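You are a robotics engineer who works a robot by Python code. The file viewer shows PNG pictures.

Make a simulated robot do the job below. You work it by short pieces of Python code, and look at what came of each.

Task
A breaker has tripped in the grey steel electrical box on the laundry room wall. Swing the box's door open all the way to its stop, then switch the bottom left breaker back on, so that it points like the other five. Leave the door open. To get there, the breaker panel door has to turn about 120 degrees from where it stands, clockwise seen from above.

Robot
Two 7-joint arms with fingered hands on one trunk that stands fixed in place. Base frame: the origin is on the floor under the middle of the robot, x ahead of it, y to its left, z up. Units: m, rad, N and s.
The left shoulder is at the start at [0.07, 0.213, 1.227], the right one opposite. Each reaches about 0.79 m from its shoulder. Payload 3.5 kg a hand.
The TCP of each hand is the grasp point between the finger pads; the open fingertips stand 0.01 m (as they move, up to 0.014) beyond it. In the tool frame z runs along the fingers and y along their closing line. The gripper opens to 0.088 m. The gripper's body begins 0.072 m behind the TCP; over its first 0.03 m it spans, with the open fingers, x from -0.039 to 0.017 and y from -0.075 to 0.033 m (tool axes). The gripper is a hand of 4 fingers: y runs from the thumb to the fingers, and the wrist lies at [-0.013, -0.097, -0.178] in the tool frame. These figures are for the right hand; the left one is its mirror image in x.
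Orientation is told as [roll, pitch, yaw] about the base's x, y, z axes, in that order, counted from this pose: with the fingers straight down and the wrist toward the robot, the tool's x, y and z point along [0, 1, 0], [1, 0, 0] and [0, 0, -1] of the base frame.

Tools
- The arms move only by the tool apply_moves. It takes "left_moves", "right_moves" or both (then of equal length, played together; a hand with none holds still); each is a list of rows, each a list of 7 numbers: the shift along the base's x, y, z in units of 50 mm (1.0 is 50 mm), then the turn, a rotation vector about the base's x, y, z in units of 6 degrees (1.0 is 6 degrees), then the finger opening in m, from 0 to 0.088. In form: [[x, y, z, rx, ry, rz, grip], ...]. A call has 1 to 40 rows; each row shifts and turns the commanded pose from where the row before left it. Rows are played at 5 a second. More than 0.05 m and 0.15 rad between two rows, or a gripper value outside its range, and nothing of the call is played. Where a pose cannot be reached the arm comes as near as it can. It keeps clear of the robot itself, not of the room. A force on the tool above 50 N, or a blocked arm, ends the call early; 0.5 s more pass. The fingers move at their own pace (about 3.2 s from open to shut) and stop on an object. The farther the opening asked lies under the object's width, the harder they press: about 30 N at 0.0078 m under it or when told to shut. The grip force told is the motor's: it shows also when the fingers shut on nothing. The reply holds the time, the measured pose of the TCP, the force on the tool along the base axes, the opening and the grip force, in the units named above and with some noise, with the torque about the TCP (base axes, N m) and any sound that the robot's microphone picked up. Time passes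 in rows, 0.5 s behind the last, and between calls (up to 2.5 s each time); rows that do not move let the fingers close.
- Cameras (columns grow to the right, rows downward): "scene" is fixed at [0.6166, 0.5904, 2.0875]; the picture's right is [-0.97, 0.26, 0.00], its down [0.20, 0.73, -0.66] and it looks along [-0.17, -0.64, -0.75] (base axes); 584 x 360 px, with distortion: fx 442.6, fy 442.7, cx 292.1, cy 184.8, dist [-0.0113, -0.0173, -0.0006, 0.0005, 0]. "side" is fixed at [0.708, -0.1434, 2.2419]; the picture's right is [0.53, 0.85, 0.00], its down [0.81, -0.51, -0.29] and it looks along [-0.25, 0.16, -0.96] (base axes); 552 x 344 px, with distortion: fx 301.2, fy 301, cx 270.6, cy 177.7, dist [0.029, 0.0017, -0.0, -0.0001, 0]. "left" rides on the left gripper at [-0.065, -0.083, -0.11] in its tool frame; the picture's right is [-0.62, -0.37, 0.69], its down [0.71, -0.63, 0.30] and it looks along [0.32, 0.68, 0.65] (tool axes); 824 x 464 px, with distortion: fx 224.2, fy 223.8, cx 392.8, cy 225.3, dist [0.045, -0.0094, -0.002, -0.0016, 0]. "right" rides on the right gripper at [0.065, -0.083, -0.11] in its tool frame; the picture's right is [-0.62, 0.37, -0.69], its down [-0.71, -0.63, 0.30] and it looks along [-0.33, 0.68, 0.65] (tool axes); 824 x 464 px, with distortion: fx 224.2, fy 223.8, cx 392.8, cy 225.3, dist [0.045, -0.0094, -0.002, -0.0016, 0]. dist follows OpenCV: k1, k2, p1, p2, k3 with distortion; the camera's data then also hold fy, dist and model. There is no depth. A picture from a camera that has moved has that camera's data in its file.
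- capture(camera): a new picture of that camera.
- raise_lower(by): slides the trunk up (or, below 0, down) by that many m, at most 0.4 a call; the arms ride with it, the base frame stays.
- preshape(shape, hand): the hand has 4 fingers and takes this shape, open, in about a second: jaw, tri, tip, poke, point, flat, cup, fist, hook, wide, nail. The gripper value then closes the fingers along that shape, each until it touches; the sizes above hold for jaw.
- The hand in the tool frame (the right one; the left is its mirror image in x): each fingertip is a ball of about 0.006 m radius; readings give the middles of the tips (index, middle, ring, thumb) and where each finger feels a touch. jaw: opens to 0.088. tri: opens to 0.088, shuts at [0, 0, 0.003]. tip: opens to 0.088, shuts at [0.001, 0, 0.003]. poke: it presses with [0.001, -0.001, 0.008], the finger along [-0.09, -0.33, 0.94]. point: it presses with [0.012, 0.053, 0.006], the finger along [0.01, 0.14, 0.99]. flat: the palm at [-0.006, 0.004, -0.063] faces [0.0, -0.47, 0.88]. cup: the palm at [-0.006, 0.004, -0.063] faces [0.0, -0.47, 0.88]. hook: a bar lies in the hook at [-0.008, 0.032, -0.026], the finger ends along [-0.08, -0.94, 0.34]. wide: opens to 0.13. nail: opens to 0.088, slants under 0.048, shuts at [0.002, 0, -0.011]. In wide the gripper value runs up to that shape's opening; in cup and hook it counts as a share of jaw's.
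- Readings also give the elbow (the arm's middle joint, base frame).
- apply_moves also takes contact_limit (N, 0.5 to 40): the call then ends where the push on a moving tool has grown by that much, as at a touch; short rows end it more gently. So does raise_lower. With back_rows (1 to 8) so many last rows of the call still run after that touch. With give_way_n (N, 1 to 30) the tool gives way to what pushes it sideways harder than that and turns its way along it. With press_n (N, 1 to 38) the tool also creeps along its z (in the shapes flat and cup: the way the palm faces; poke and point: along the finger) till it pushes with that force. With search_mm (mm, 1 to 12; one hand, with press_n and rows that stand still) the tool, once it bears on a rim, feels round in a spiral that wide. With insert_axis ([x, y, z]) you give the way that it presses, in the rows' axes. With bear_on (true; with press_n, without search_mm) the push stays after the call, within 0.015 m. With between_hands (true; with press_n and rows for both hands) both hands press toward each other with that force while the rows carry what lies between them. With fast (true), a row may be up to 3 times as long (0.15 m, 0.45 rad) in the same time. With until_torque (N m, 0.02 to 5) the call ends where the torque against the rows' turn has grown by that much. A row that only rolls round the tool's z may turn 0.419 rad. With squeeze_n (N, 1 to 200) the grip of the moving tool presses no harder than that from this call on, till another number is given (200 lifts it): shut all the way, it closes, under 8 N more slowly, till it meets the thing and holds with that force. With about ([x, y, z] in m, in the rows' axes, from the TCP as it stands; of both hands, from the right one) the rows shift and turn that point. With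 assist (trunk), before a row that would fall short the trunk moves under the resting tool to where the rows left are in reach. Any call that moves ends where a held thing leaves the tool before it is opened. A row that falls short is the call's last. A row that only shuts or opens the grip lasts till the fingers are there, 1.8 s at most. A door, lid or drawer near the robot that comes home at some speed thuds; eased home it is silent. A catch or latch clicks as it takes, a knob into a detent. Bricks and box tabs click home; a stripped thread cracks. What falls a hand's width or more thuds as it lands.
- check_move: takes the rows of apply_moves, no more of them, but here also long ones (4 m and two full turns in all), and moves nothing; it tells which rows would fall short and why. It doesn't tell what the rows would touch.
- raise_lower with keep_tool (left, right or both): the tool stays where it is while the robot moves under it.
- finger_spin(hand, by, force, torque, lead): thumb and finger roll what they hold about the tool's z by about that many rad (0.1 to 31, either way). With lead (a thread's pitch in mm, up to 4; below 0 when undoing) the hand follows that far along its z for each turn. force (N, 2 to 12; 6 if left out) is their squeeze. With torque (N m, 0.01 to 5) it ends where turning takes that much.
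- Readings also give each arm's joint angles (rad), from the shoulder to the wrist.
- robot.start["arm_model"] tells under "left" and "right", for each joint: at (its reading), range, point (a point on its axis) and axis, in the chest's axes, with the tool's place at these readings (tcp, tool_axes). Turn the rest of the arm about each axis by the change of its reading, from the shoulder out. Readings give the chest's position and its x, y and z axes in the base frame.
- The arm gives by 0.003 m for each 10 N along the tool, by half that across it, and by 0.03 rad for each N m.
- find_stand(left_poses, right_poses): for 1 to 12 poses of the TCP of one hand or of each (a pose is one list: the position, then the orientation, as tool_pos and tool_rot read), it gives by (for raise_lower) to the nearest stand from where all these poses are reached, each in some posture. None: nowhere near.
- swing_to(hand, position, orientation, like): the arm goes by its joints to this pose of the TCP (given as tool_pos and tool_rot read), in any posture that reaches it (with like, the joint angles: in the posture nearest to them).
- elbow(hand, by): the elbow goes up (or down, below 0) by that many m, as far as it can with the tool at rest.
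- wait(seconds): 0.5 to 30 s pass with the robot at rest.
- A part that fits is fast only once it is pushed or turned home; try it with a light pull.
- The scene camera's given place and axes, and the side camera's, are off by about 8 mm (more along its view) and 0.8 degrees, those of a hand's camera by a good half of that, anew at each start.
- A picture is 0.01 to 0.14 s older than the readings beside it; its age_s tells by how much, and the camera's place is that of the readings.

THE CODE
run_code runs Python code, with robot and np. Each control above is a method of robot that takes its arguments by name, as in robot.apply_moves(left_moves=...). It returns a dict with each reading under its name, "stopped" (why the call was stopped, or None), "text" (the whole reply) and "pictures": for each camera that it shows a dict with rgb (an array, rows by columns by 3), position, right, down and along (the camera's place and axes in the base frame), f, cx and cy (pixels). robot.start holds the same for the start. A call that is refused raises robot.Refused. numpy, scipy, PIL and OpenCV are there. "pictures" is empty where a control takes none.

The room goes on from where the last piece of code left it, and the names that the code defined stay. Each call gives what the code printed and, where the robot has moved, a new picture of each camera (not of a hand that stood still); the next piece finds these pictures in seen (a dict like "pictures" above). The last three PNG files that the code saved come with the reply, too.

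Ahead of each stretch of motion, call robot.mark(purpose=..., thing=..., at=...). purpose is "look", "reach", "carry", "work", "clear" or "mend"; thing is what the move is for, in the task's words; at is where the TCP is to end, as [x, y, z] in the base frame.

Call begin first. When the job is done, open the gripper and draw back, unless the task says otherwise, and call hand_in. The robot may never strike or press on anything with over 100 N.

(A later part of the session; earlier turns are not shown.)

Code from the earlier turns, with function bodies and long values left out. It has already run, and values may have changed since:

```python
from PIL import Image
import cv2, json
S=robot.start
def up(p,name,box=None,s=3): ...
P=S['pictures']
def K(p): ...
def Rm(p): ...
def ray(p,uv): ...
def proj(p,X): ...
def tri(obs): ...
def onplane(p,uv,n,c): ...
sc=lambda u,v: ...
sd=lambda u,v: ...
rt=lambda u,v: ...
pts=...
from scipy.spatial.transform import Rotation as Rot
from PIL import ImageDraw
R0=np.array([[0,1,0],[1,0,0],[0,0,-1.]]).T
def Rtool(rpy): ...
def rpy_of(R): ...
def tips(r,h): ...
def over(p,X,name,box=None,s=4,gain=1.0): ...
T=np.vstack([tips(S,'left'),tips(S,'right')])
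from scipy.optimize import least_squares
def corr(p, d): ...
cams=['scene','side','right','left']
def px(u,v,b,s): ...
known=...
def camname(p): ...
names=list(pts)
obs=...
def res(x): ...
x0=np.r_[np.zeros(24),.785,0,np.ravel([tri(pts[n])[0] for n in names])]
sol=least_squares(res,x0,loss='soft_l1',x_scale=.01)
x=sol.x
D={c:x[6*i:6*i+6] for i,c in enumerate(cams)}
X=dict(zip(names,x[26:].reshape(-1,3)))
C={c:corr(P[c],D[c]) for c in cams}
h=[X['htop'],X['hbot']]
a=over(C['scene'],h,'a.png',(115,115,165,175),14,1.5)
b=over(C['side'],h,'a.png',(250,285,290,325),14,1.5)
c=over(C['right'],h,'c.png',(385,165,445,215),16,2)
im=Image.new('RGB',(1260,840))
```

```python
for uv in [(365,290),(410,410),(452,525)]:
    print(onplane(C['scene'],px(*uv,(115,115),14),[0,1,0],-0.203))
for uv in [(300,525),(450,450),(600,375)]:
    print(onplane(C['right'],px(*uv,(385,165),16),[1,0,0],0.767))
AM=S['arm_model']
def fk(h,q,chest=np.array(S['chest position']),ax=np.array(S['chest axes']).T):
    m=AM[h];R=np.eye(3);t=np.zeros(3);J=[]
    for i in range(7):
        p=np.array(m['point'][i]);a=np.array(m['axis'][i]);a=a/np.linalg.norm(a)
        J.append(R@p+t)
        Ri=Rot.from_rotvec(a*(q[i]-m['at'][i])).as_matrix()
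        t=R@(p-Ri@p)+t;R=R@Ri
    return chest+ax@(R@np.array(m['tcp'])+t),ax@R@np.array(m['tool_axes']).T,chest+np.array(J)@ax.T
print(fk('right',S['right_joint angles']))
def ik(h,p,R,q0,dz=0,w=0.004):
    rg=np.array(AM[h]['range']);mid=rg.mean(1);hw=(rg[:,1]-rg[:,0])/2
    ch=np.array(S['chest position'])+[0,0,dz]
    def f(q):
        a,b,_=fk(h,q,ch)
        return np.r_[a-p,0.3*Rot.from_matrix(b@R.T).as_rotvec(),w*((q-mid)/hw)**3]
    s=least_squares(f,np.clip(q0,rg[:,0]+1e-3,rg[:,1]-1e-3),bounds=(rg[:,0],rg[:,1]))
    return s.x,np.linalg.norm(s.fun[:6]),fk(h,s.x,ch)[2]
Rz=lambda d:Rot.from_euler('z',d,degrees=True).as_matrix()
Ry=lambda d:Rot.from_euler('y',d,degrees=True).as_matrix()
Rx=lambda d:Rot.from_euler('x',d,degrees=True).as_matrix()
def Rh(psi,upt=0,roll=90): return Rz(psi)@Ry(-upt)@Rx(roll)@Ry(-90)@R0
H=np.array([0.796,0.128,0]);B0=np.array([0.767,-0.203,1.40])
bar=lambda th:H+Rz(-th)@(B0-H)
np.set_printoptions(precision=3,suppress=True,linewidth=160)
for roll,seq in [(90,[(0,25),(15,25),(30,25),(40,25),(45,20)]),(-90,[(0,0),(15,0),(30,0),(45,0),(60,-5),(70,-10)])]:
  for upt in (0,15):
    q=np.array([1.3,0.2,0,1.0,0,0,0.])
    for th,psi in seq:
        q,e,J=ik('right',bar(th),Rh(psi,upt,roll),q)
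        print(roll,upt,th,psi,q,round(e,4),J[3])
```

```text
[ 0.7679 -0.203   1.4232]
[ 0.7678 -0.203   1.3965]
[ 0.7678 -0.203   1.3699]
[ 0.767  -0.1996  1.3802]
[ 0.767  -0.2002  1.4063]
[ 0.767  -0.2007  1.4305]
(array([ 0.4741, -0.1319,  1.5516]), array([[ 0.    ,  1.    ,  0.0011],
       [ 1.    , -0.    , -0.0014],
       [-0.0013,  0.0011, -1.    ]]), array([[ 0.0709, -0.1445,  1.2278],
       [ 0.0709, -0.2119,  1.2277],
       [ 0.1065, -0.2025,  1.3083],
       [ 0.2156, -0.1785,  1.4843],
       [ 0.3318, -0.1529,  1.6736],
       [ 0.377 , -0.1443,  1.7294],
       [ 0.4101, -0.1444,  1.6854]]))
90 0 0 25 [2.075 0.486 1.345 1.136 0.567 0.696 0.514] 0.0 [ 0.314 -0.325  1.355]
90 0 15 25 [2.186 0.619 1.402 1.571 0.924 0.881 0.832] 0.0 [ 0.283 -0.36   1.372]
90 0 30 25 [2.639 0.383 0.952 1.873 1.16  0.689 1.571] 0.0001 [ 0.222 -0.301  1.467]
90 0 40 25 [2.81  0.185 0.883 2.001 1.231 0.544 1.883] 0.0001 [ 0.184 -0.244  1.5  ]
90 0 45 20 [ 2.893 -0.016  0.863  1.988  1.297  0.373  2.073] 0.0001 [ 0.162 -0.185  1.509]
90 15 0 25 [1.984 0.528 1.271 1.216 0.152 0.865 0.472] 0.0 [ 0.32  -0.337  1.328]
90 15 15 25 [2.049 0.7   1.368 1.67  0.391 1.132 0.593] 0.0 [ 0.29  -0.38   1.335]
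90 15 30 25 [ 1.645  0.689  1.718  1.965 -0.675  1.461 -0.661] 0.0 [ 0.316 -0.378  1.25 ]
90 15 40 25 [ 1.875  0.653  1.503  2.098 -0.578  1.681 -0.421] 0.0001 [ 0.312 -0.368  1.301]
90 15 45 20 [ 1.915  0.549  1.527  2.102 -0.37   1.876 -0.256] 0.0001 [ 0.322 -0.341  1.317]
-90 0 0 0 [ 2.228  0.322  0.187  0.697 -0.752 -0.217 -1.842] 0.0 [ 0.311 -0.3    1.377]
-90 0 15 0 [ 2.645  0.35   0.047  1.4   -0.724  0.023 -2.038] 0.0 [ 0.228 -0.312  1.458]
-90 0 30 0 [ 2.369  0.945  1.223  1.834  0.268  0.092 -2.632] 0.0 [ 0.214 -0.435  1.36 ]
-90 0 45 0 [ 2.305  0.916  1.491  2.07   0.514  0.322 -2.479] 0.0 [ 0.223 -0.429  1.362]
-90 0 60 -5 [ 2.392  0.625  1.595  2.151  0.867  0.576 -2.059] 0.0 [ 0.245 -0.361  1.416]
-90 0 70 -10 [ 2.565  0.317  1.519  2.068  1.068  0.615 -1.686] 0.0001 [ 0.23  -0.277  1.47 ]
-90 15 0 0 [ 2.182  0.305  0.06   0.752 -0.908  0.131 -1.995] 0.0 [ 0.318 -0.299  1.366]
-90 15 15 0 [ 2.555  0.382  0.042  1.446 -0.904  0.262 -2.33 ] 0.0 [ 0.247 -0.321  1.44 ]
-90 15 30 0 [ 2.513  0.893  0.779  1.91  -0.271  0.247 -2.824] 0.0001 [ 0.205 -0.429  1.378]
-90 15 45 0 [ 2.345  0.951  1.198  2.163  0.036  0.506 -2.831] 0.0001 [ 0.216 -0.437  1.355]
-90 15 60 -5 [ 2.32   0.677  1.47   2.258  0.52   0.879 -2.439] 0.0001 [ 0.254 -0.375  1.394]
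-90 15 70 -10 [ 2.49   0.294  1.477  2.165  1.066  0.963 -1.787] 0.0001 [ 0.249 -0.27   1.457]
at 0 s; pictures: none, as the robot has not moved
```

```python
B0=np.array([0.768,-0.202,1.40])
def doorpt(th,r,d=0,z=1.40): # r from hinge along the door, d toward the inside
    return H+Rz(-th)@np.array([d,-r,0])+[0,0,z]
for roll,seq in [(90,[(45,50),(60,65),(80,75),(100,80),(122,85)]),(-90,[(60,20),(80,20),(100,20),(122,20)])]:
  for z in (1.40,1.3):
   for r in (0.31,0.26):
    q=np.array([1.6,0.5,1.4,1.5,0,0.5,0. if roll>0 else -2.4])
    for th,psi in seq:
        q,e,J=ik('right',doorpt(th,r,0.012,z),Rh(psi,10,roll),q)
        print(roll,z,r,th,psi,q,round(e,4),J[3],J[5])
def rows_to(p0,Ra,p1,Rb,g,n=None,step=0.03,ang=0.12,ease=True):
    dp=np.array(p1)-p0;rv=Rot.from_matrix(Rb@Ra.T).as_rotvec()
    if n is None: n=int(np.ceil(max(np.linalg.norm(dp)/step,np.linalg.norm(rv)/ang,1)))
    return [list(dp/n/.05)+list(np.degrees(rv)/n/6)+[g] for _ in range(n)]
pr=np.array(S['right_tool_pos']);Rr=Rtool(S['right_tool_rot'])
for roll,psi in ((90,20),(-90,0)):
    Rg=Rh(psi,5,roll);pg=bar(0)
    rows=rows_to(pr,Rr,pg-0.07*Rg[:,2],Rg,0.05)+rows_to(pg-0.07*Rg[:,2],Rg,pg,Rg,0.05)
    for th in range(0,50,10): rows+=rows_to(bar(th),Rg,bar(th+10),Rg,0,1)
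    print(len(rows),robot.check_move(right_moves=rows))
```

```text
90 1.4 0.31 45 50 [2.109 0.868 1.489 2.035 0.49  0.857 0.649] 0.0 [ 0.254 -0.419  1.335] [ 0.4   -0.17   1.357]
90 1.4 0.31 60 65 [2.109 0.869 1.508 2.135 0.372 0.719 0.624] 0.0 [ 0.254 -0.419  1.335] [ 0.373 -0.153  1.357]
90 1.4 0.31 80 75 [2.116 0.636 1.53  2.114 0.353 0.761 0.702] 0.0 [ 0.289 -0.364  1.359] [ 0.354 -0.08   1.357]
90 1.4 0.31 100 80 [2.092 0.305 1.532 1.88  0.3   0.785 0.695] 0.0 [ 0.323 -0.273  1.371] [0.363 0.017 1.357]
90 1.4 0.31 122 85 [ 2.002 -0.058  1.516  1.359  0.138  0.574  0.538] 0.0 [ 0.338 -0.166  1.349] [0.415 0.118 1.357]
90 1.4 0.26 45 50 [2.085 0.709 1.448 1.868 0.409 0.861 0.613] 0.0 [ 0.284 -0.383  1.344] [ 0.435 -0.135  1.357]
90 1.4 0.26 60 65 [2.079 0.733 1.451 1.949 0.257 0.686 0.55 ] 0.0 [ 0.281 -0.388  1.341] [ 0.416 -0.128  1.357]
90 1.4 0.26 80 75 [2.077 0.571 1.46  1.924 0.2   0.66  0.577] 0.0 [ 0.303 -0.347  1.353] [ 0.404 -0.071  1.357]
90 1.4 0.26 100 80 [2.056 0.31  1.466 1.727 0.159 0.646 0.582] 0.0 [ 0.329 -0.275  1.36 ] [0.412 0.008 1.357]
90 1.4 0.26 122 85 [ 1.98  -0.012  1.469  1.27   0.072  0.444  0.507] 0.0 [ 0.342 -0.18   1.342] [0.457 0.092 1.357]
90 1.3 0.31 45 50 [ 1.897  0.917  1.247  2.14  -0.21   0.988  0.136] 0.0 [ 0.264 -0.43   1.284] [ 0.4   -0.17   1.257]
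90 1.3 0.31 60 65 [ 1.915  0.897  1.233  2.237 -0.25   0.841  0.141] 0.0 [ 0.267 -0.426  1.288] [ 0.373 -0.153  1.257]
90 1.3 0.31 80 75 [ 1.912  0.639  1.255  2.215 -0.279  0.903  0.178] 0.0 [ 0.312 -0.366  1.304] [ 0.354 -0.08   1.257]
90 1.3 0.31 100 80 [ 1.856  0.305  1.347  1.975 -0.203  0.926  0.248] 0.0 [ 0.351 -0.274  1.303] [0.363 0.017 1.257]
90 1.3 0.31 122 85 [ 1.749 -0.043  1.435  1.455 -0.146  0.679  0.242] 0.0 [ 0.36  -0.171  1.276] [0.415 0.118 1.257]
90 1.3 0.26 45 50 [ 1.887  0.746  1.25   1.969 -0.175  0.988  0.209] 0.0 [ 0.297 -0.392  1.292] [ 0.435 -0.135  1.257]
90 1.3 0.26 60 65 [ 1.902  0.751  1.23   2.042 -0.24   0.795  0.198] 0.0 [ 0.295 -0.393  1.295] [ 0.416 -0.128  1.257]
90 1.3 0.26 80 75 [ 1.898  0.573  1.246  2.015 -0.259  0.774  0.23 ] 0.0 [ 0.323 -0.349  1.303] [ 0.404 -0.071  1.257]
90 1.3 0.26 100 80 [ 1.852  0.313  1.311  1.816 -0.216  0.761  0.275] 0.0 [ 0.351 -0.276  1.301] [0.412 0.008 1.257]
90 1.3 0.26 122 85 [ 1.752  0.009  1.399  1.367 -0.166  0.541  0.269] 0.0 [ 0.362 -0.186  1.276] [0.457 0.092 1.257]
-90 1.4 0.31 60 20 [ 2.363  0.891  1.113  2.01  -0.142  0.075 -2.747] 0.0 [ 0.224 -0.425  1.365] [ 0.4   -0.189  1.382]
-90 1.4 0.31 80 20 [ 2.369  0.633  1.219  2.075 -0.066  0.388 -2.632] 0.0001 [ 0.255 -0.365  1.403] [ 0.359 -0.089  1.382]
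-90 1.4 0.31 100 20 [ 2.41   0.253  1.212  1.867 -0.046  0.533 -2.465] 0.0 [ 0.274 -0.26   1.439] [0.355 0.018 1.382]
-90 1.4 0.31 122 20 [ 2.324 -0.143  1.209  1.357 -0.024  0.427 -2.395] 0.0 [ 0.288 -0.143  1.417] [0.393 0.13  1.382]
-90 1.4 0.26 60 20 [ 2.489  0.625  0.778  1.812 -0.44   0.081 -2.608] 0.0 [ 0.24  -0.368  1.415] [ 0.443 -0.164  1.382]
-90 1.4 0.26 80 20 [ 2.447  0.483  0.972  1.876 -0.286  0.302 -2.577] 0.0 [ 0.258 -0.328  1.427] [ 0.409 -0.081  1.382]
-90 1.4 0.26 100 20 [ 2.422  0.208  1.043  1.712 -0.21   0.415 -2.456] 0.0 [ 0.275 -0.249  1.439] [0.404 0.01  1.382]
-90 1.4 0.26 122 20 [ 2.303 -0.111  1.094  1.28  -0.138  0.33  -2.39 ] 0.0 [ 0.296 -0.154  1.412] [0.436 0.104 1.382]
-90 1.3 0.31 60 20 [ 2.486  0.653  0.447  2.112 -0.787  0.226 -2.895] 0.0001 [ 0.239 -0.381  1.404] [ 0.4   -0.189  1.282]
-90 1.3 0.31 80 20 [ 2.447  0.403  0.646  2.185 -0.73   0.575 -2.862] 0.0001 [ 0.267 -0.312  1.427] [ 0.359 -0.089  1.282]
-90 1.3 0.31 100 20 [ 2.397  0.092  0.854  1.974 -0.502  0.759 -2.616] 0.0001 [ 0.285 -0.218  1.433] [0.355 0.018 1.282]
-90 1.3 0.31 122 20 [ 2.197 -0.187  1.041  1.477 -0.242  0.629 -2.509] 0.0001 [ 0.311 -0.133  1.383] [0.393 0.13  1.282]
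-90 1.3 0.26 60 20 [ 2.422  0.453  0.414  1.899 -0.88   0.259 -2.754] 0.0001 [ 0.269 -0.331  1.414] [ 0.443 -0.164  1.282]
-90 1.3 0.26 80 20 [ 2.428  0.276  0.558  1.969 -0.79   0.507 -2.727] 0.0001 [ 0.278 -0.278  1.43 ] [ 0.409 -0.081  1.282]
-90 1.3 0.26 100 20 [ 2.362  0.072  0.754  1.811 -0.575  0.63  -2.582] 0.0 [ 0.294 -0.214  1.423] [0.404 0.01  1.282]
-90 1.3 0.26 122 20 [ 2.178 -0.149  0.936  1.398 -0.343  0.526 -2.501] 0.0 [ 0.317 -0.145  1.378] [0.436 0.104 1.282]
25 {'stopped': None, 'text': 'every row is in reach\nright fingertips at the last pose, as now bent (base frame): [[0.541, -0.109, 1.404], [0.543, -0.109, 1.39], [0.541, -0.109, 1.376], [0.506, -0.016, 1.399]]', 'every row is in reach': '', 'right fingertips at the last pose, as now bent (base frame)': [[0.541, -0.109, 1.404], [0.543, -0.109, 1.39], [0.541, -0.109, 1.376], [0.506, -0.016, 1.399]], 'pictures': {}}
26 {'stopped': None, 'text': 'every row is in reach\nright fingertips at the last pose, as now bent (base frame): [[0.526, -0.013, 1.394], [0.526, -0.012, 1.408], [0.522, -0.012, 1.422], [0.525, -0.112, 1.399]]', 'every row is in reach': '', 'right fingertips at the last pose, as now bent (base frame)': [[0.526, -0.013, 1.394], [0.526, -0.012, 1.408], [0.522, -0.012, 1.422], [0.525, -0.112, 1.399]], 'pictures': {}}
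at 0 s; pictures: scene, side
```

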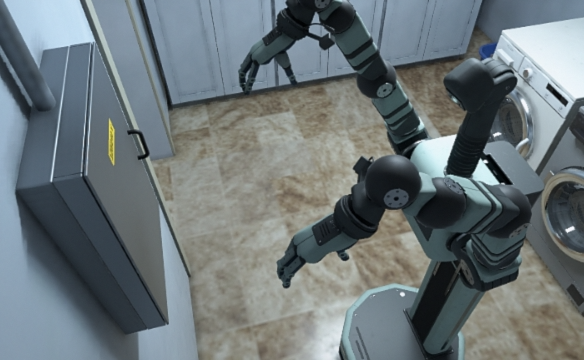

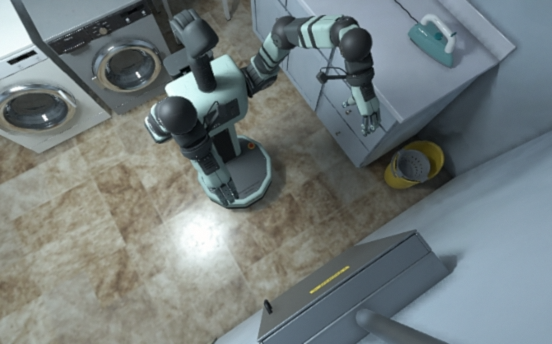

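```python
from scipy.spatial.transform import Slerp
pl=np.array(S['left_tool_pos']);Rl=Rtool(S['left_tool_rot'])
def handcam(h,p,R):
    c=C[h];Rs=Rtool(S[h+'_tool_rot']);ps=np.array(S[h+'_tool_pos']);M=R@Rs.T
    q=dict(c);q['position']=p+M@(c['position']-ps)
    for k in('right','down','along'): q[k]=M@c[k]
    return q
pl1=np.array([0.345,0.42,1.44]);Rl1=Rz(-20)@Ry(-20)@R0
print(ik('left',pl1,Rl1,np.array(S['left_joint angles'])))
c=handcam('left',pl1,Rl1);print(c['position'],proj(c,[[0.83,0,1.33],[0.83,-0.1,1.47]]))
def sm(t): return t*t*(3-2*t)
def mkrows(poses,g):
    rows=[]
    for i in range(1,len(poses)):
        (p0,Ra),(p1,Rb)=poses[i-1],poses[i]
        rv=Rot.from_matrix(Rb@Ra.T).as_rotvec()
        rows.append([float(v) for v in np.r_[(p1-p0)/.05,np.degrees(rv)/6,g[i-1] if hasattr(g,'__len__') else g]])
    return rows
def line(p0,Ra,p1,Rb,n,via=None,e=0.6):
    rv=Rot.from_matrix(Rb@Ra.T).as_rotvec();out=[]
    for t in np.linspace(0,1,n+1):
        t=e*sm(t)+(1-e)*t
        p=p0+(p1-p0)*t if via is None else (1-t)**2*p0+2*t*(1-t)*via+t*t*p1
        out.append((p,Rot.from_rotvec(rv*t).as_matrix()@Ra))
    return out
def lim(rows):
    r=np.array(rows);return len(r),np.linalg.norm(r[:,:3],axis=1).max()*.05,np.radians(np.linalg.norm(r[:,3:6],axis=1).max()*6)
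Rg=Rh(20,0,90);pg=B0+0.007*Rg[:,2]+[0,0,0.007]
ppre=pg-0.06*Rg[:,2]
PR=line(pr,Rr,ppre,Rg,20,via=ppre-0.11*Rg[:,2]+[0,0.03,0.02]);PL=line(pl,Rl,pl1,Rl1,20)
rr=mkrows(PR,0.04);lr=mkrows(PL,0.088)
print(lim(rr),lim(lr),ppre,pg)
print(robot.check_move(right_moves=rr,left_moves=lr)['text'])
for uv in [(362,167),(400,122),(497,63),(252,20)]: print(onplane(C['side'],uv,[0,0,1],0.9),onplane(C['side'],uv,[0,0,1],0.1))
```

```text
(array([ 2.967,  0.872,  0.375,  0.621, -1.466, -2.007,  0.733]), np.float64(0.05503803835734505), array([[0.071, 0.146, 1.228],
       [0.071, 0.214, 1.228],
       [0.081, 0.282, 1.284],
       [0.132, 0.433, 1.418],
       [0.256, 0.559, 1.555],
       [0.244, 0.519, 1.614],
       [0.283, 0.5  , 1.582]]))
[0.215 0.395 1.511] [[450.301  91.941]
 [434.858  15.607]]
(20, np.float64(0.020489372261144737), np.float64(0.12368441939074366)) (20, np.float64(0.014878872578810369), np.float64(0.031969304778416814)) [ 0.718 -0.22   1.407] [ 0.775 -0.2    1.407]
left hand would fall short: row 8, 9, 10, 11, 12, 13, 14, 15, 16, 17, 18, 19, 20 (row 8: joint 1, 5 at its end (1 is at the shoulder); short by 0.011 m and 0.017 rad; the last pose is in reach with the trunk moved by -0.15 m; with assist the robot looks for a place from which the rows are in reach)
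left fingertips at the last pose, as now bent (base frame): [[0.385, 0.399, 1.456], [0.391, 0.412, 1.455], [0.395, 0.425, 1.458], [0.299, 0.436, 1.423]]
right fingertips at the last pose, as now bent (base frame): [[0.735, -0.265, 1.411], [0.736, -0.266, 1.397], [0.734, -0.267, 1.383], [0.7, -0.173, 1.407]]
[0.552 0.451 0.9  ] [0.458 0.805 0.1  ]
[0.467 0.745 0.9  ] [0.323 1.275 0.1  ]
[0.475 1.359 0.9  ] [0.336 2.255 0.1  ]
[-0.446  0.463  0.9  ] [-1.135  0.824  0.1  ]
at 0 s; pictures: scene, side
```

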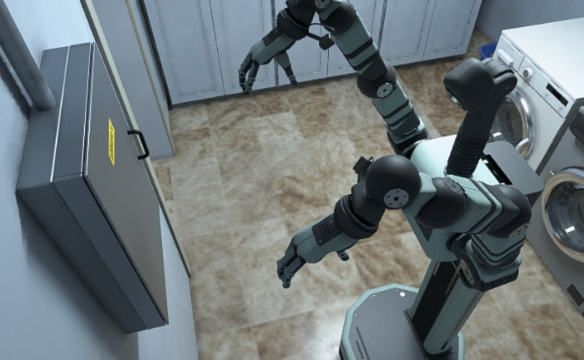

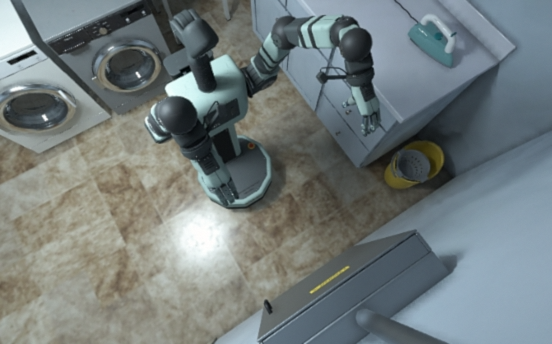

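```python
for p,yw,pt in [((0.38,0.44,1.25),-18,-20),((0.37,0.42,1.20),-18,-20),((0.40,0.42,1.10),-18,-30),((0.44,0.40,1.04),-18,-40),((0.40,0.47,1.32),-18,-20)]:
    p=np.array(p);R=Rz(yw)@Ry(pt)@R0
    q,e,J=ik('left',p,R,np.array(S['left_joint angles']));c=handcam('left',p,R)
    print(p,q,round(e,4),J[3],J[5],c['position'],proj(c,[[0.83,0,1.33],[0.83,-0.1,1.47]]).ravel())
    print(robot.check_move(left_moves=mkrows(line(pl,Rl,p,R,20),0.088),right_moves=rr)['text'].split('\n')[0])
```

```text
[0.38 0.44 1.25] [ 2.967  0.23  -1.298  1.908 -1.324 -0.406 -0.672] 0.0001 [0.128 0.308 1.503] [0.24  0.499 1.384] [0.251 0.41  1.321] [ 414.2      6.55   389.516 -105.508]
every row is in reach
[0.37 0.42 1.2 ] [ 2.935  0.239 -1.304  2.109 -1.268 -0.327 -0.891] 0.0001 [0.136 0.311 1.5  ] [0.23  0.479 1.334] [0.241 0.39  1.271] [ 390.284   -2.877  361.41  -118.557]
every row is in reach
[0.4  0.42 1.1 ] [ 2.809  0.628 -1.143  2.141 -1.242 -0.072 -1.273] 0.0001 [0.155 0.408 1.435] [0.24  0.485 1.206] [0.261 0.393 1.15 ] [ 391.689   -8.22   366.052 -110.946]
every row is in reach
[0.44 0.4  1.04] [ 2.663  0.982 -0.848  2.049 -1.197  0.049 -1.515] 0.0001 [0.155 0.471 1.348] [0.265 0.47  1.114] [0.294 0.375 1.068] [400.615   6.425 380.145 -80.273]
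every row is in reach
[0.4  0.47 1.32] [ 2.967  0.304 -1.264  1.51  -1.439 -0.484 -0.319] 0.0002 [0.127 0.328 1.495] [0.26  0.529 1.454] [0.271 0.44  1.391] [448.059  16.482 428.767 -92.192]
every row is in reach
at 0 s; pictures: scene, side
```

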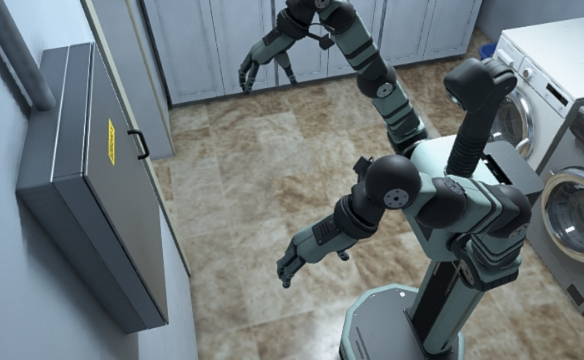

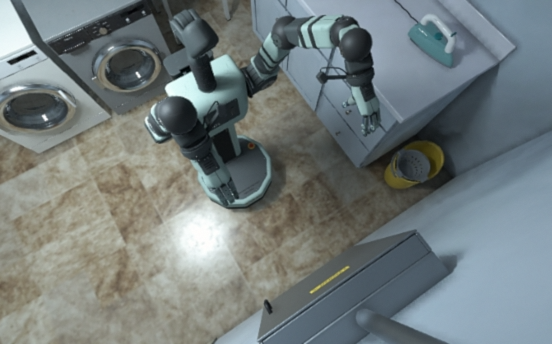

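```python
pl1=np.array([0.40,0.45,1.27]);Rl1=Rz(-18)@Ry(-35)@R0
lr=mkrows(line(pl,Rl,pl1,Rl1,20),0.088)
t=robot.check_move(right_moves=rr,left_moves=lr)['text'];print(t)
if t.startswith('every'):
    robot.mark(purpose='reach',thing="handle of the electrical box's door",at=[float(v) for v in pg])
    r=robot.apply_moves(right_moves=rr,left_moves=lr);print(r['text'])
    cur=(ppre,Rg)
```

```text
every row is in reach
left fingertips at the last pose, as now bent (base frame): [[0.435, 0.432, 1.297], [0.441, 0.445, 1.297], [0.444, 0.459, 1.299], [0.359, 0.462, 1.241]]
right fingertips at the last pose, as now bent (base frame): [[0.735, -0.265, 1.411], [0.736, -0.266, 1.397], [0.734, -0.267, 1.383], [0.7, -0.173, 1.407]]
time: 6.8
left_tool_pos: [0.3977, 0.4511, 1.2724]
left_tool_rot: [0.001, -0.608, -0.316]
left_contact_force: [0.4, -0.4, 1.3]
left_wrist_torque: [-0.03, -0.02, 0.0]
left_finger_gap: 0.0874
left_grip_force: 0.1
left_shape: jaw
left_fingertips: [[-0.0051, 0.049, 0.002], [0.0096, 0.0502, 0.0035], [0.0227, 0.0496, -0.0006], [0.0, -0.05, 0.0013]]
left_joint angles: [2.545, 1.815, 1.639, 1.895, 1.344, -0.297, -1.587]
left_elbow: [0.0441, 0.5067, 1.1902]
right_tool_pos: [0.7168, -0.2205, 1.4057]
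right_tool_rot: [1.567, 0.001, -1.218]
right_contact_force: [-0.3, -1.0, -0.1]
right_wrist_torque: [0.0, -0.01, -0.01]
right_finger_gap: 0.0394
right_grip_force: 0.0
right_shape: jaw
right_fingertips: [[0.0058, 0.0251, 0.0036], [-0.0086, 0.0262, 0.0024], [-0.0225, 0.0274, 0.0004], [0.0, -0.0273, 0.0018]]
right_joint angles: [2.491, 0.368, 0.744, 1.408, 0.737, 0.586, 1.185]
right_elbow: [0.2583, -0.3002, 1.4387]
left joints allow a turn about the tool's z of: [0.524, -0.698]
right joints allow a turn about the tool's z of: [3.491, -4.538]
trunk travel left (down, up): [-0.79, 0.05]
chest position: [0.0025, 0.0014, 1.2268]
chest axes: [[1.0, 0.0, -0.0021], [0.0, 1.0, -0.0012], [0.0021, 0.0012, 1.0]]
at 7 s; pictures: scene, right, left, side
```

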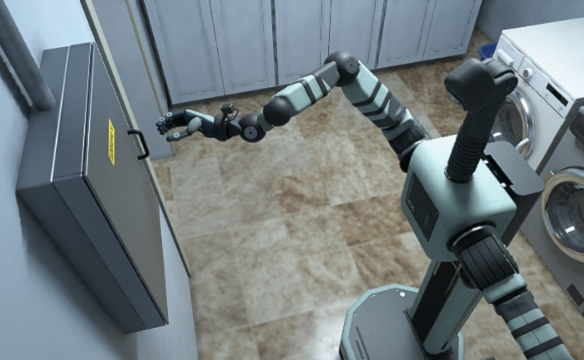

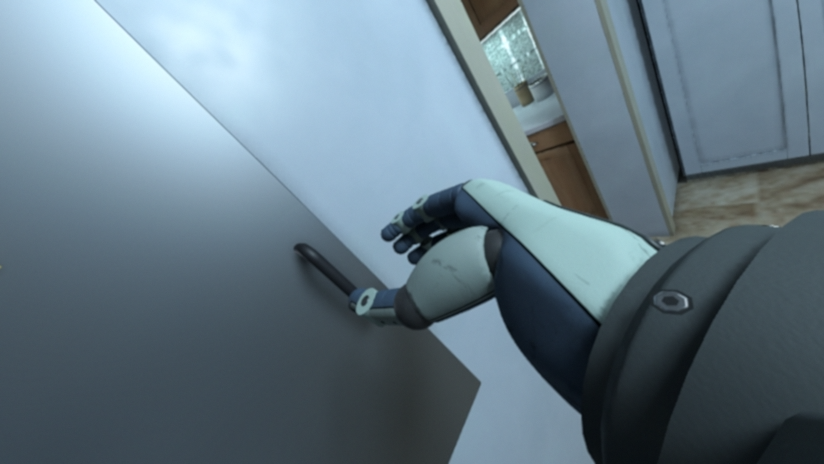

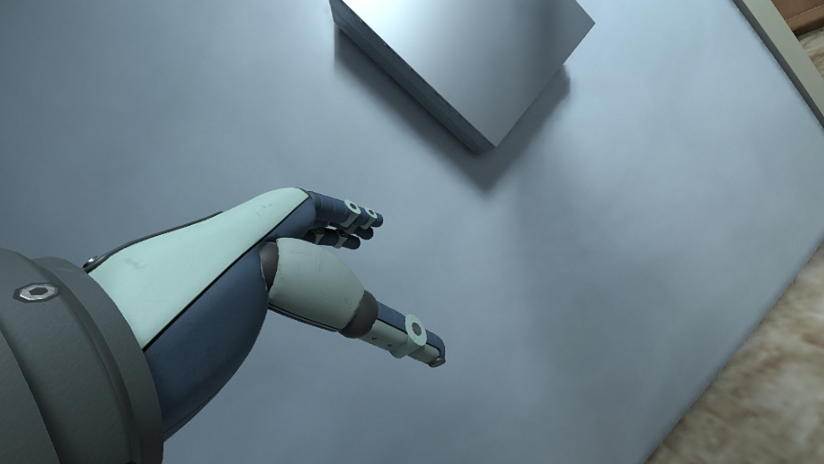

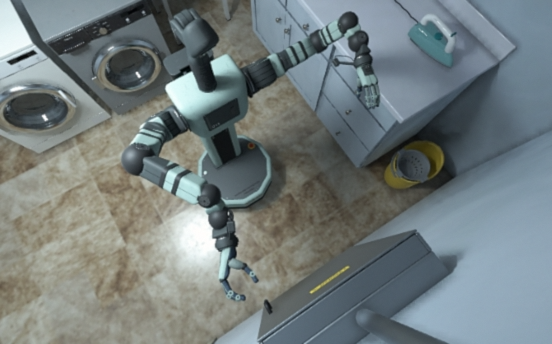

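```python
P1=dict(seen);r1=r
C1={c:corr(P1[c],D[c]) for c in cams}
M=[X['htop'],X['hbot'],B0+[0,0,.025],B0,B0-[0,0,.025],X['BR'],[.7925,-.2292,1.45],[.7925,-.2292,1.35]]+list(tips(r,'right'))
over(C1['right'],M,'a.png',(260,190,500,400),5,1.6)
over(C1['scene'],M,'b.png',(115,100,205,175),12,1.4)
over(C1['side'],M,'c.png',(210,255,290,325),12,1.3)
```

```text
at 7 s; pictures: a.png, b.png, c.png
```

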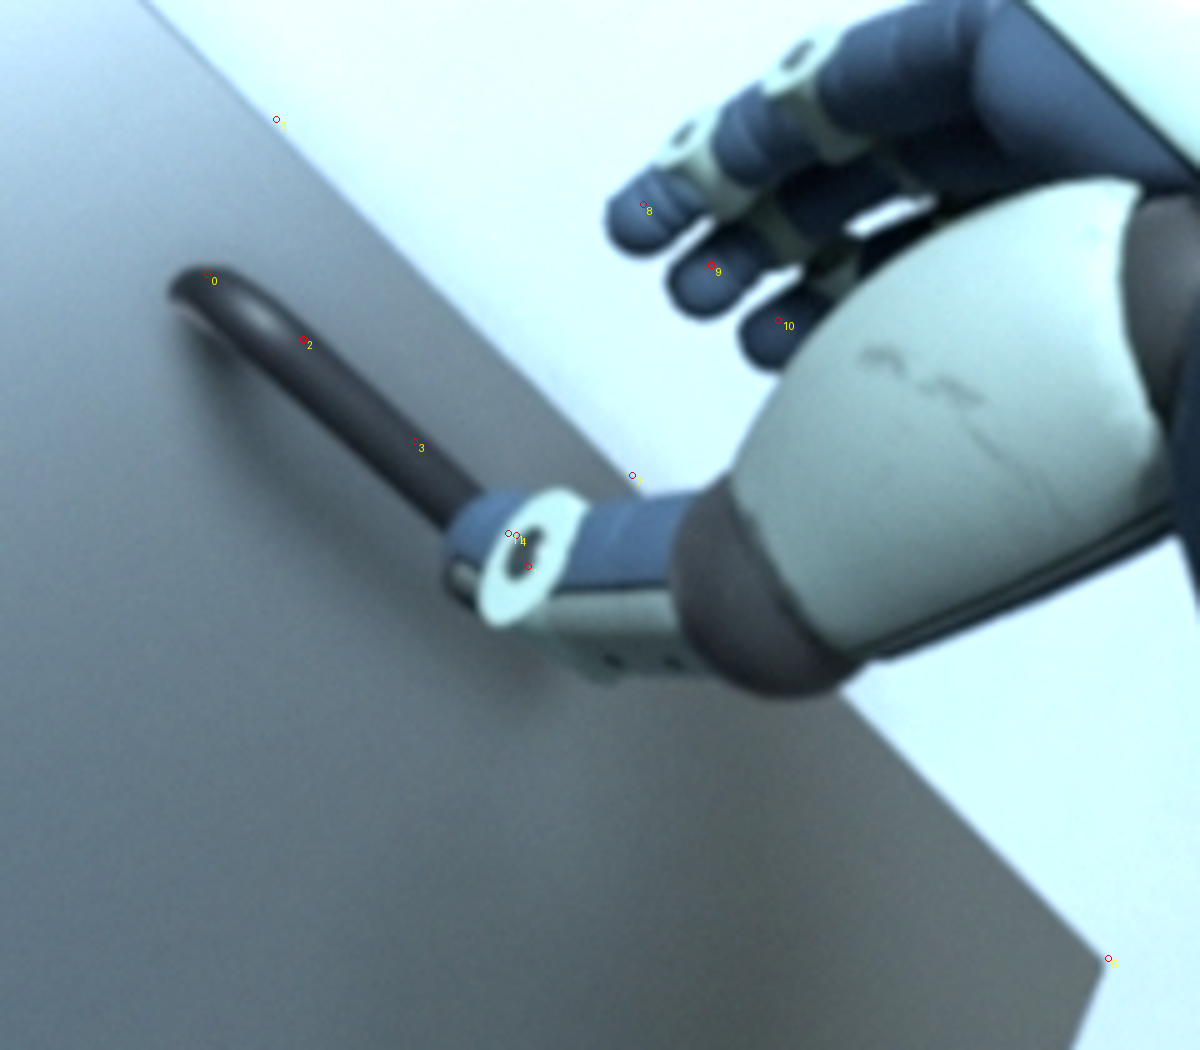

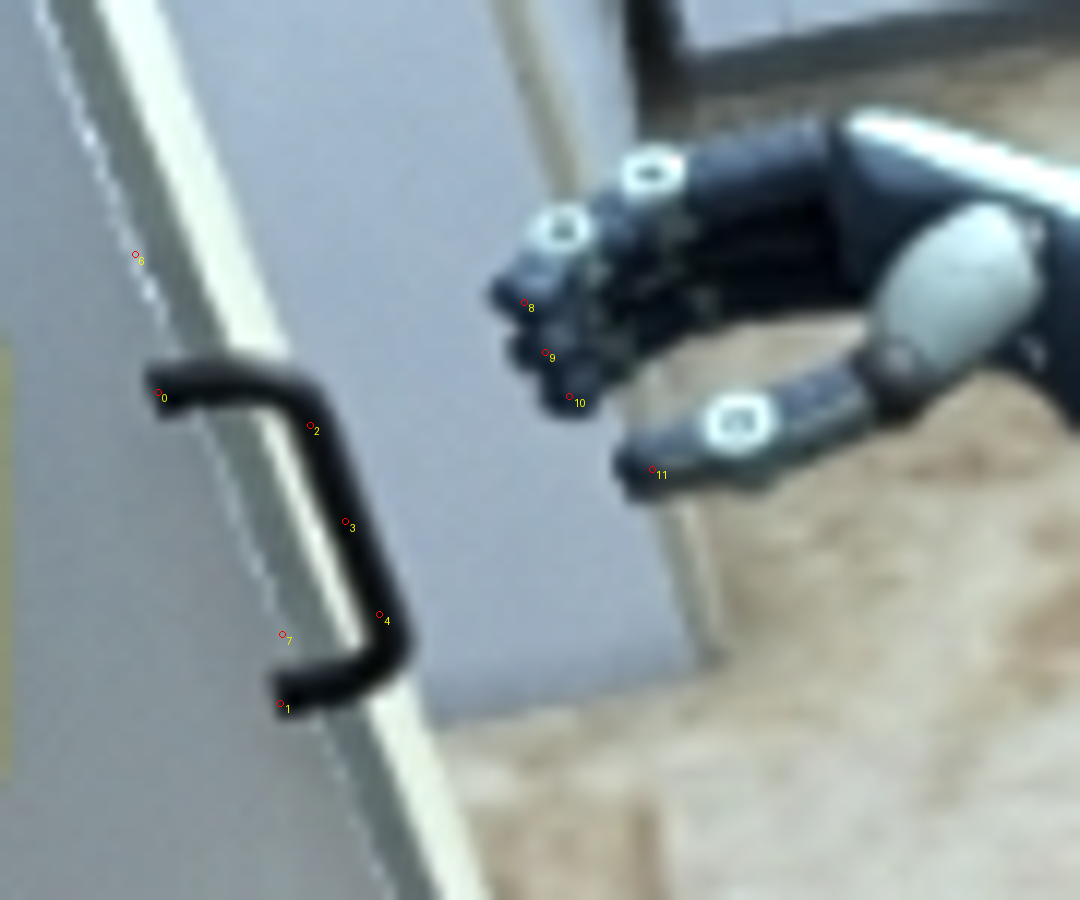

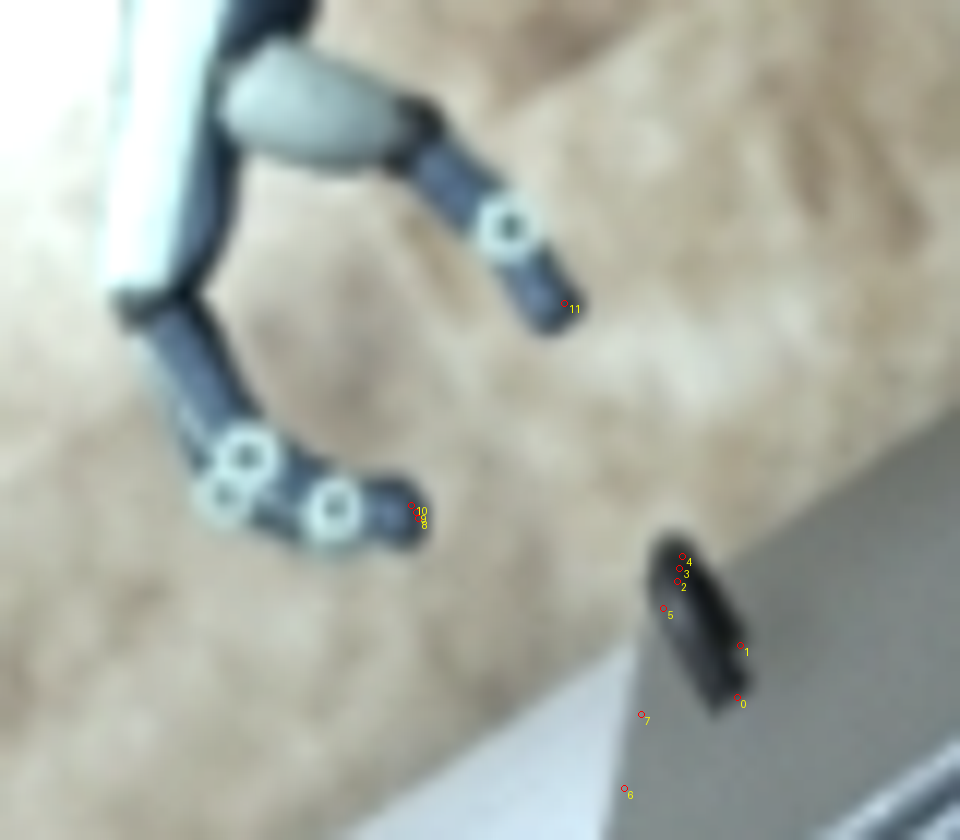

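```python
def show(r,h='right'):
    print('\n'.join(l for l in r['text'].split('\n') if not l.startswith(('left' if h=='right' else 'right','chest axes','trunk'))))
pg=B0+0.004*Rg[:,2]+[0,0,0.006]
rows=mkrows(line(ppre,Rg,pg,Rg,8),0.028)
r=robot.apply_moves(right_moves=rows,contact_limit=6);show(r)
if r['stopped'] is None:
    r=robot.apply_moves(right_moves=[[0,0,0,0,0,0,0.0]]*2);show(r)
    cur=(pg,Rg)
```

```text
time: 9.8
right_tool_pos: [0.7705, -0.199, 1.4056]
right_tool_rot: [1.57, 0.0, -1.223]
right_contact_force: [-0.2, 0.9, 0.3]
right_wrist_torque: [0.01, -0.01, 0.02]
right_finger_gap: 0.027
right_grip_force: 0.2
right_shape: jaw
right_fingertips: [[0.0055, 0.0202, 0.0033], [-0.0103, 0.0197, 0.0041], [-0.0233, 0.0206, 0.0004], [-0.0002, -0.0207, 0.002]]
right_joint angles: [2.33, 0.218, 0.747, 1.065, 0.663, 0.476, 1.114]
right_elbow: [0.2983, -0.2554, 1.4107]
right joints allow a turn about the tool's z of: [1.396, -2.443]
chest position: [0.0029, 0.0017, 1.2268]
time: 11.9
right_tool_pos: [0.7722, -0.1929, 1.4055]
right_tool_rot: [1.57, 0.001, -1.218]
right_contact_force: [2.0, 6.0, 0.5]
right_mean force: [0.82, 1.94, 0.12]
right_wrist_torque: [-0.02, -0.02, -0.1]
right_finger_gap: 0.0023
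right_grip_force: 30.3
right_shape: jaw
right_fingertips: [[0.0052, 0.0026, 0.0021], [-0.0069, 0.0, 0.0015], [-0.0236, 0.0005, -0.0018], [-0.0001, -0.0015, -0.0009]]
right_touch: [[0.0048, 0.0078, -0.0102], -, [-0.0243, 0.0048, -0.0092], -]
right_joint angles: [2.327, 0.213, 0.749, 1.059, 0.66, 0.475, 1.114]
right_elbow: [0.2951, -0.2572, 1.414]
right joints allow a turn about the tool's z of: [1.396, -2.443]
chest position: [0.0037, 0.004, 1.2259]
at 12 s; pictures: scene, right, side
```

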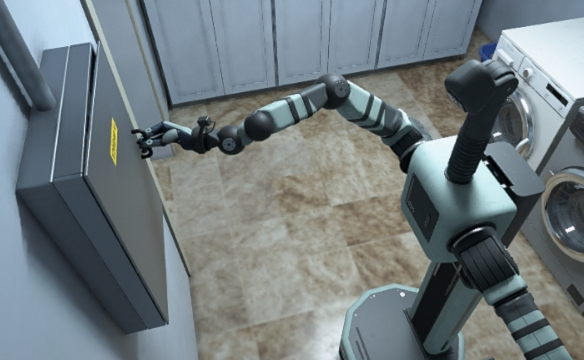

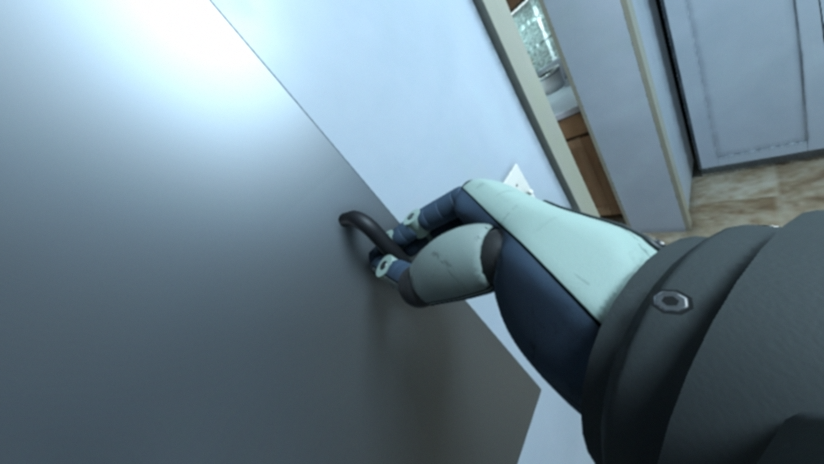

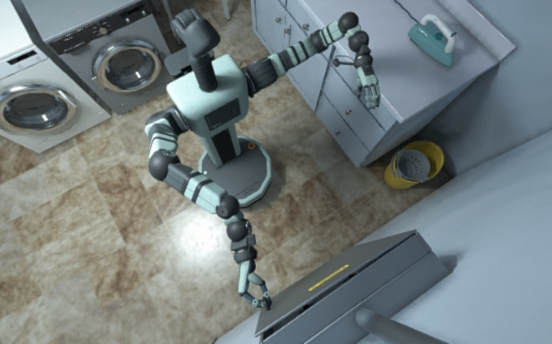

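```python
def cc(): return {c:corr(seen[c],D[c]) for c in seen if c in D}
C2=cc()
M=[bar(1.2)+[0,0,.025],bar(1.2)]+list(tips(r,'right'))
over(C2['right'],M,'a.png',(320,190,470,320),7,1.8)
over(C2['scene'],M,'b.png',(115,100,205,175),12,1.4)
over(C2['side'],M,'c.png',(220,265,300,335),12,1.3)
off=Rg.T@(np.array([0.772,-0.196,1.406])-bar(1.2));print(off)
def pullpose(th):
    R=Rh(20-(th-1.2)*8/42,0,90);return bar(th)+R@off,R
ths=[1.2+(43-1.2)*(0.6*sm(t)+0.4*t) for t in np.linspace(0,1,21)][1:]
PP=[cur]+[pullpose(t) for t in ths]
rows=mkrows(PP,0.0);print(lim(rows),robot.check_move(right_moves=rows)['text'])
q=np.array(r['right_joint angles'])
for p,R in PP[::4]:
    q,e,J=ik('right',p,R,q);print(p,q,round(e,4),J[3])
```

```text
[ 0.006 -0.001  0.012]
(20, np.float64(0.015586216829096429), np.float64(0.009011650215730643)) every row is in reach
right fingertips at the last pose, as now bent (base frame): [[0.563, -0.093, 1.411], [0.561, -0.09, 1.399], [0.559, -0.091, 1.383], [0.559, -0.09, 1.406]]
[ 0.772 -0.201  1.406] [2.07  0.401 1.367 1.041 0.647 0.76  0.549] 0.0 [ 0.322 -0.301  1.358]
[ 0.738 -0.191  1.406] [2.094 0.456 1.431 1.228 0.813 0.887 0.665] 0.0 [ 0.313 -0.316  1.363]
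[ 0.685 -0.175  1.406] [2.377 0.36  1.09  1.451 1.11  0.77  1.252] 0.0001 [ 0.278 -0.292  1.424]
[ 0.63  -0.147  1.406] [2.674 0.101 0.757 1.674 1.188 0.512 1.762] 0.0001 [ 0.223 -0.222  1.482]
[ 0.586 -0.115  1.406] [ 2.802 -0.062  0.748  1.785  1.27   0.354  1.984] 0.0001 [ 0.189 -0.174  1.497]
[ 0.562 -0.09   1.406] [ 2.859 -0.152  0.787  1.811  1.321  0.253  2.068] 0.0001 [ 0.171 -0.147  1.499]
at 12 s; pictures: scene, side, a.png, b.png, c.png
```

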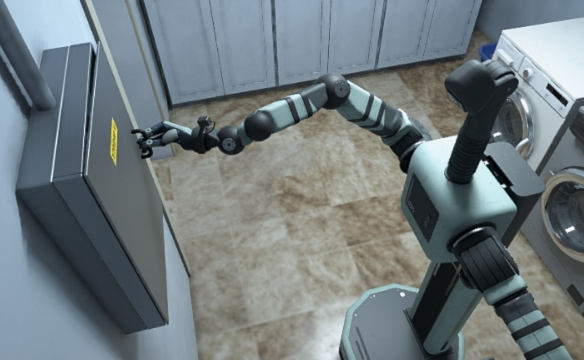

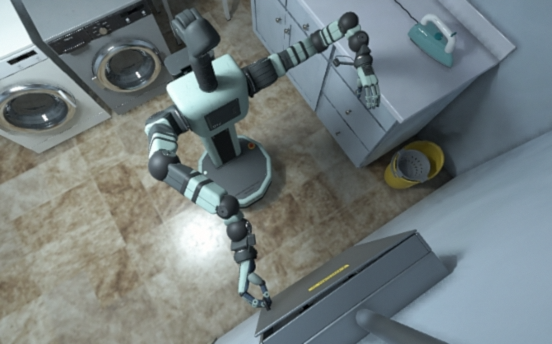

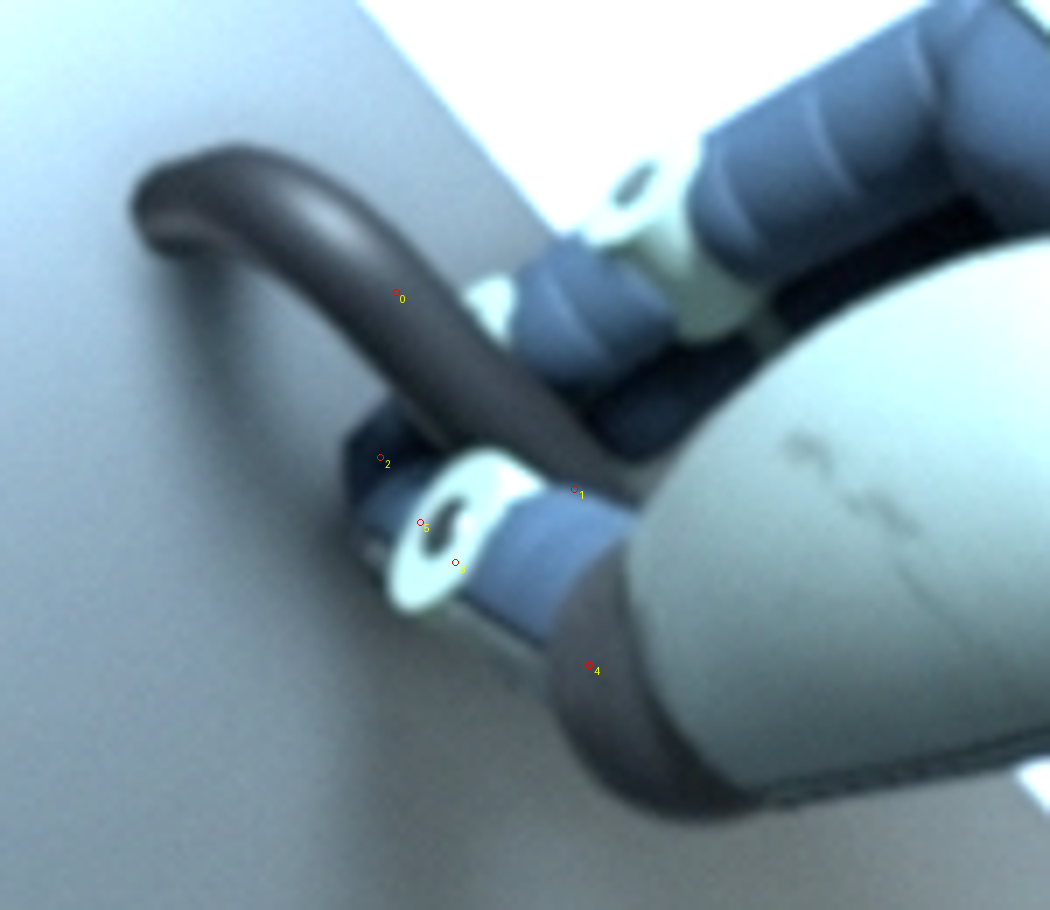

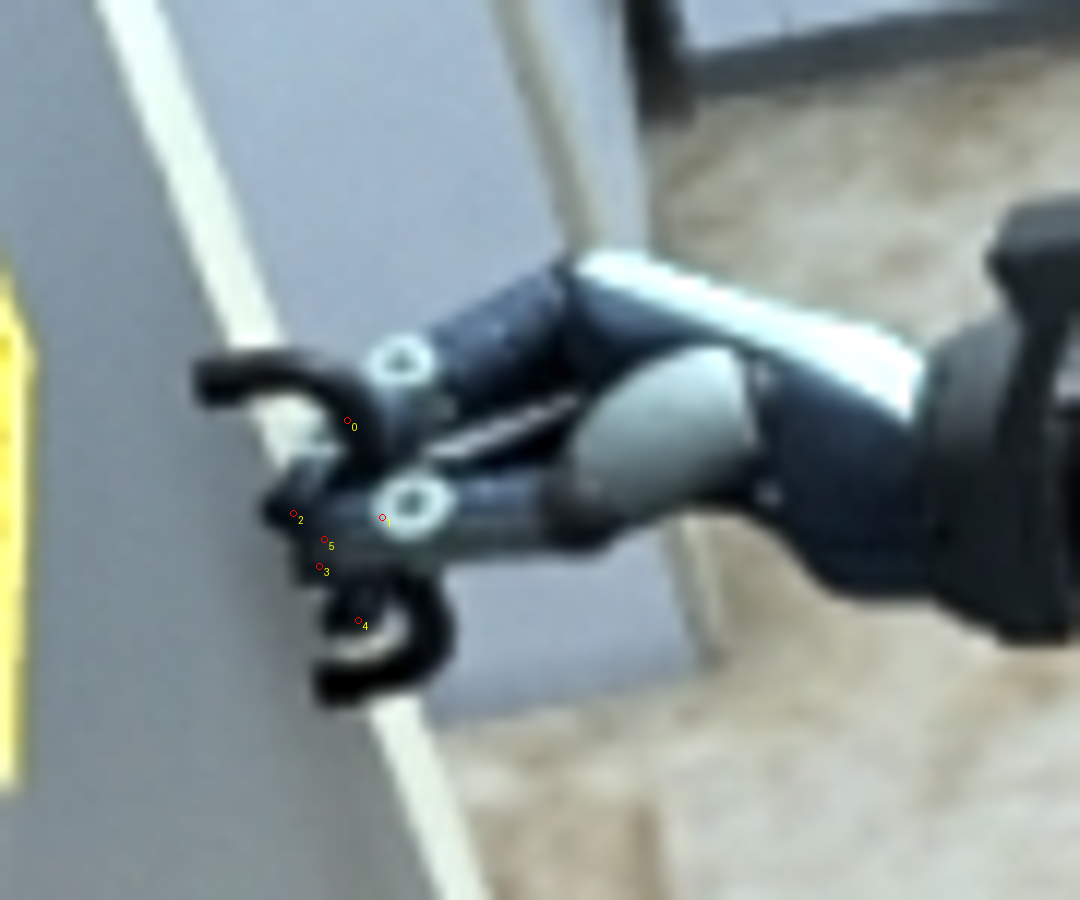

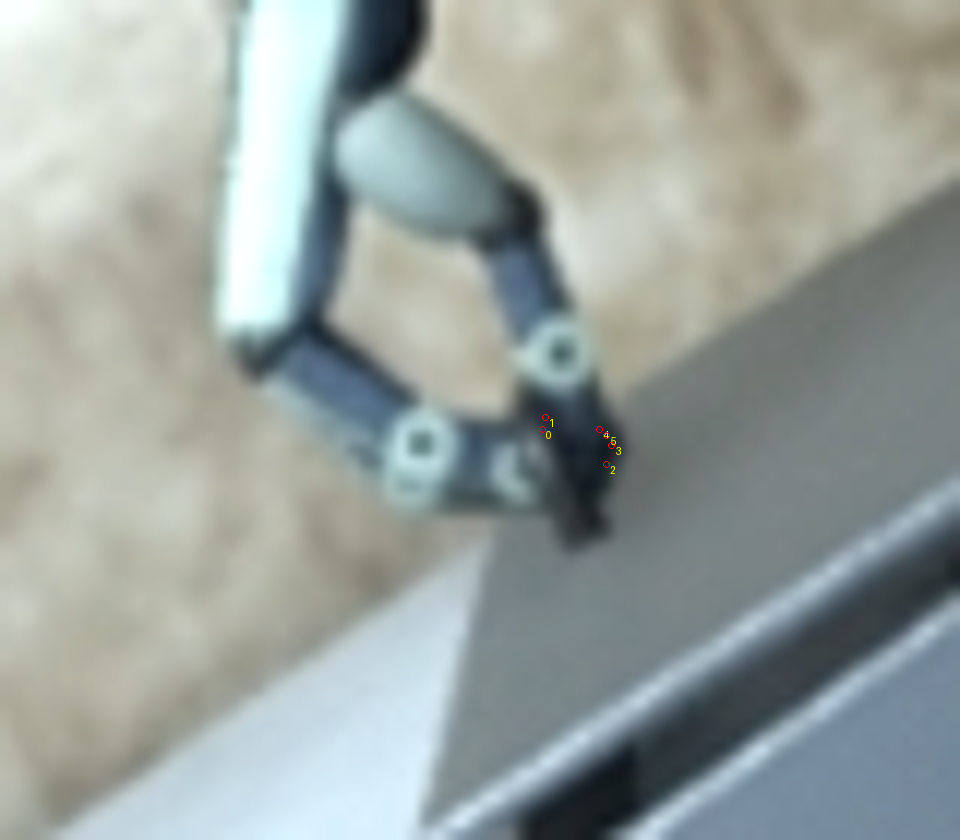

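```python
robot.mark(purpose='work',thing="electrical box's door",at=[float(v) for v in PP[-1][0]])
r=robot.apply_moves(right_moves=rows);show(r);cur=PP[-1];print(cur[0])
```

```text
time: 16.3
right_tool_pos: [0.5626, -0.0881, 1.4057]
right_tool_rot: [1.569, 0.002, -1.359]
right_contact_force: [4.5, 3.4, 0.0]
right_wrist_torque: [0.06, 0.01, -0.07]
right_finger_gap: 0.0
right_grip_force: 30.5
right_shape: jaw
right_fingertips: [[0.0062, 0.0023, 0.0036], [-0.01, -0.003, 0.001], [-0.0243, -0.0009, -0.0001], [-0.0007, -0.0006, 0.0004]]
right_touch: [[0.0071, 0.0064, -0.014], -, [-0.0271, 0.0051, -0.0142], [-0.0005, -0.0008, -0.0051]]
right_joint angles: [2.862, -0.14, 0.799, 1.819, 1.33, 0.253, 2.068]
right_elbow: [0.1708, -0.1512, 1.5002]
right joints allow a turn about the tool's z of: [2.269, -0.524]
chest position: [0.0034, 0.004, 1.2263]
[ 0.562 -0.09   1.406]
at 16 s; pictures: scene, right, side
```

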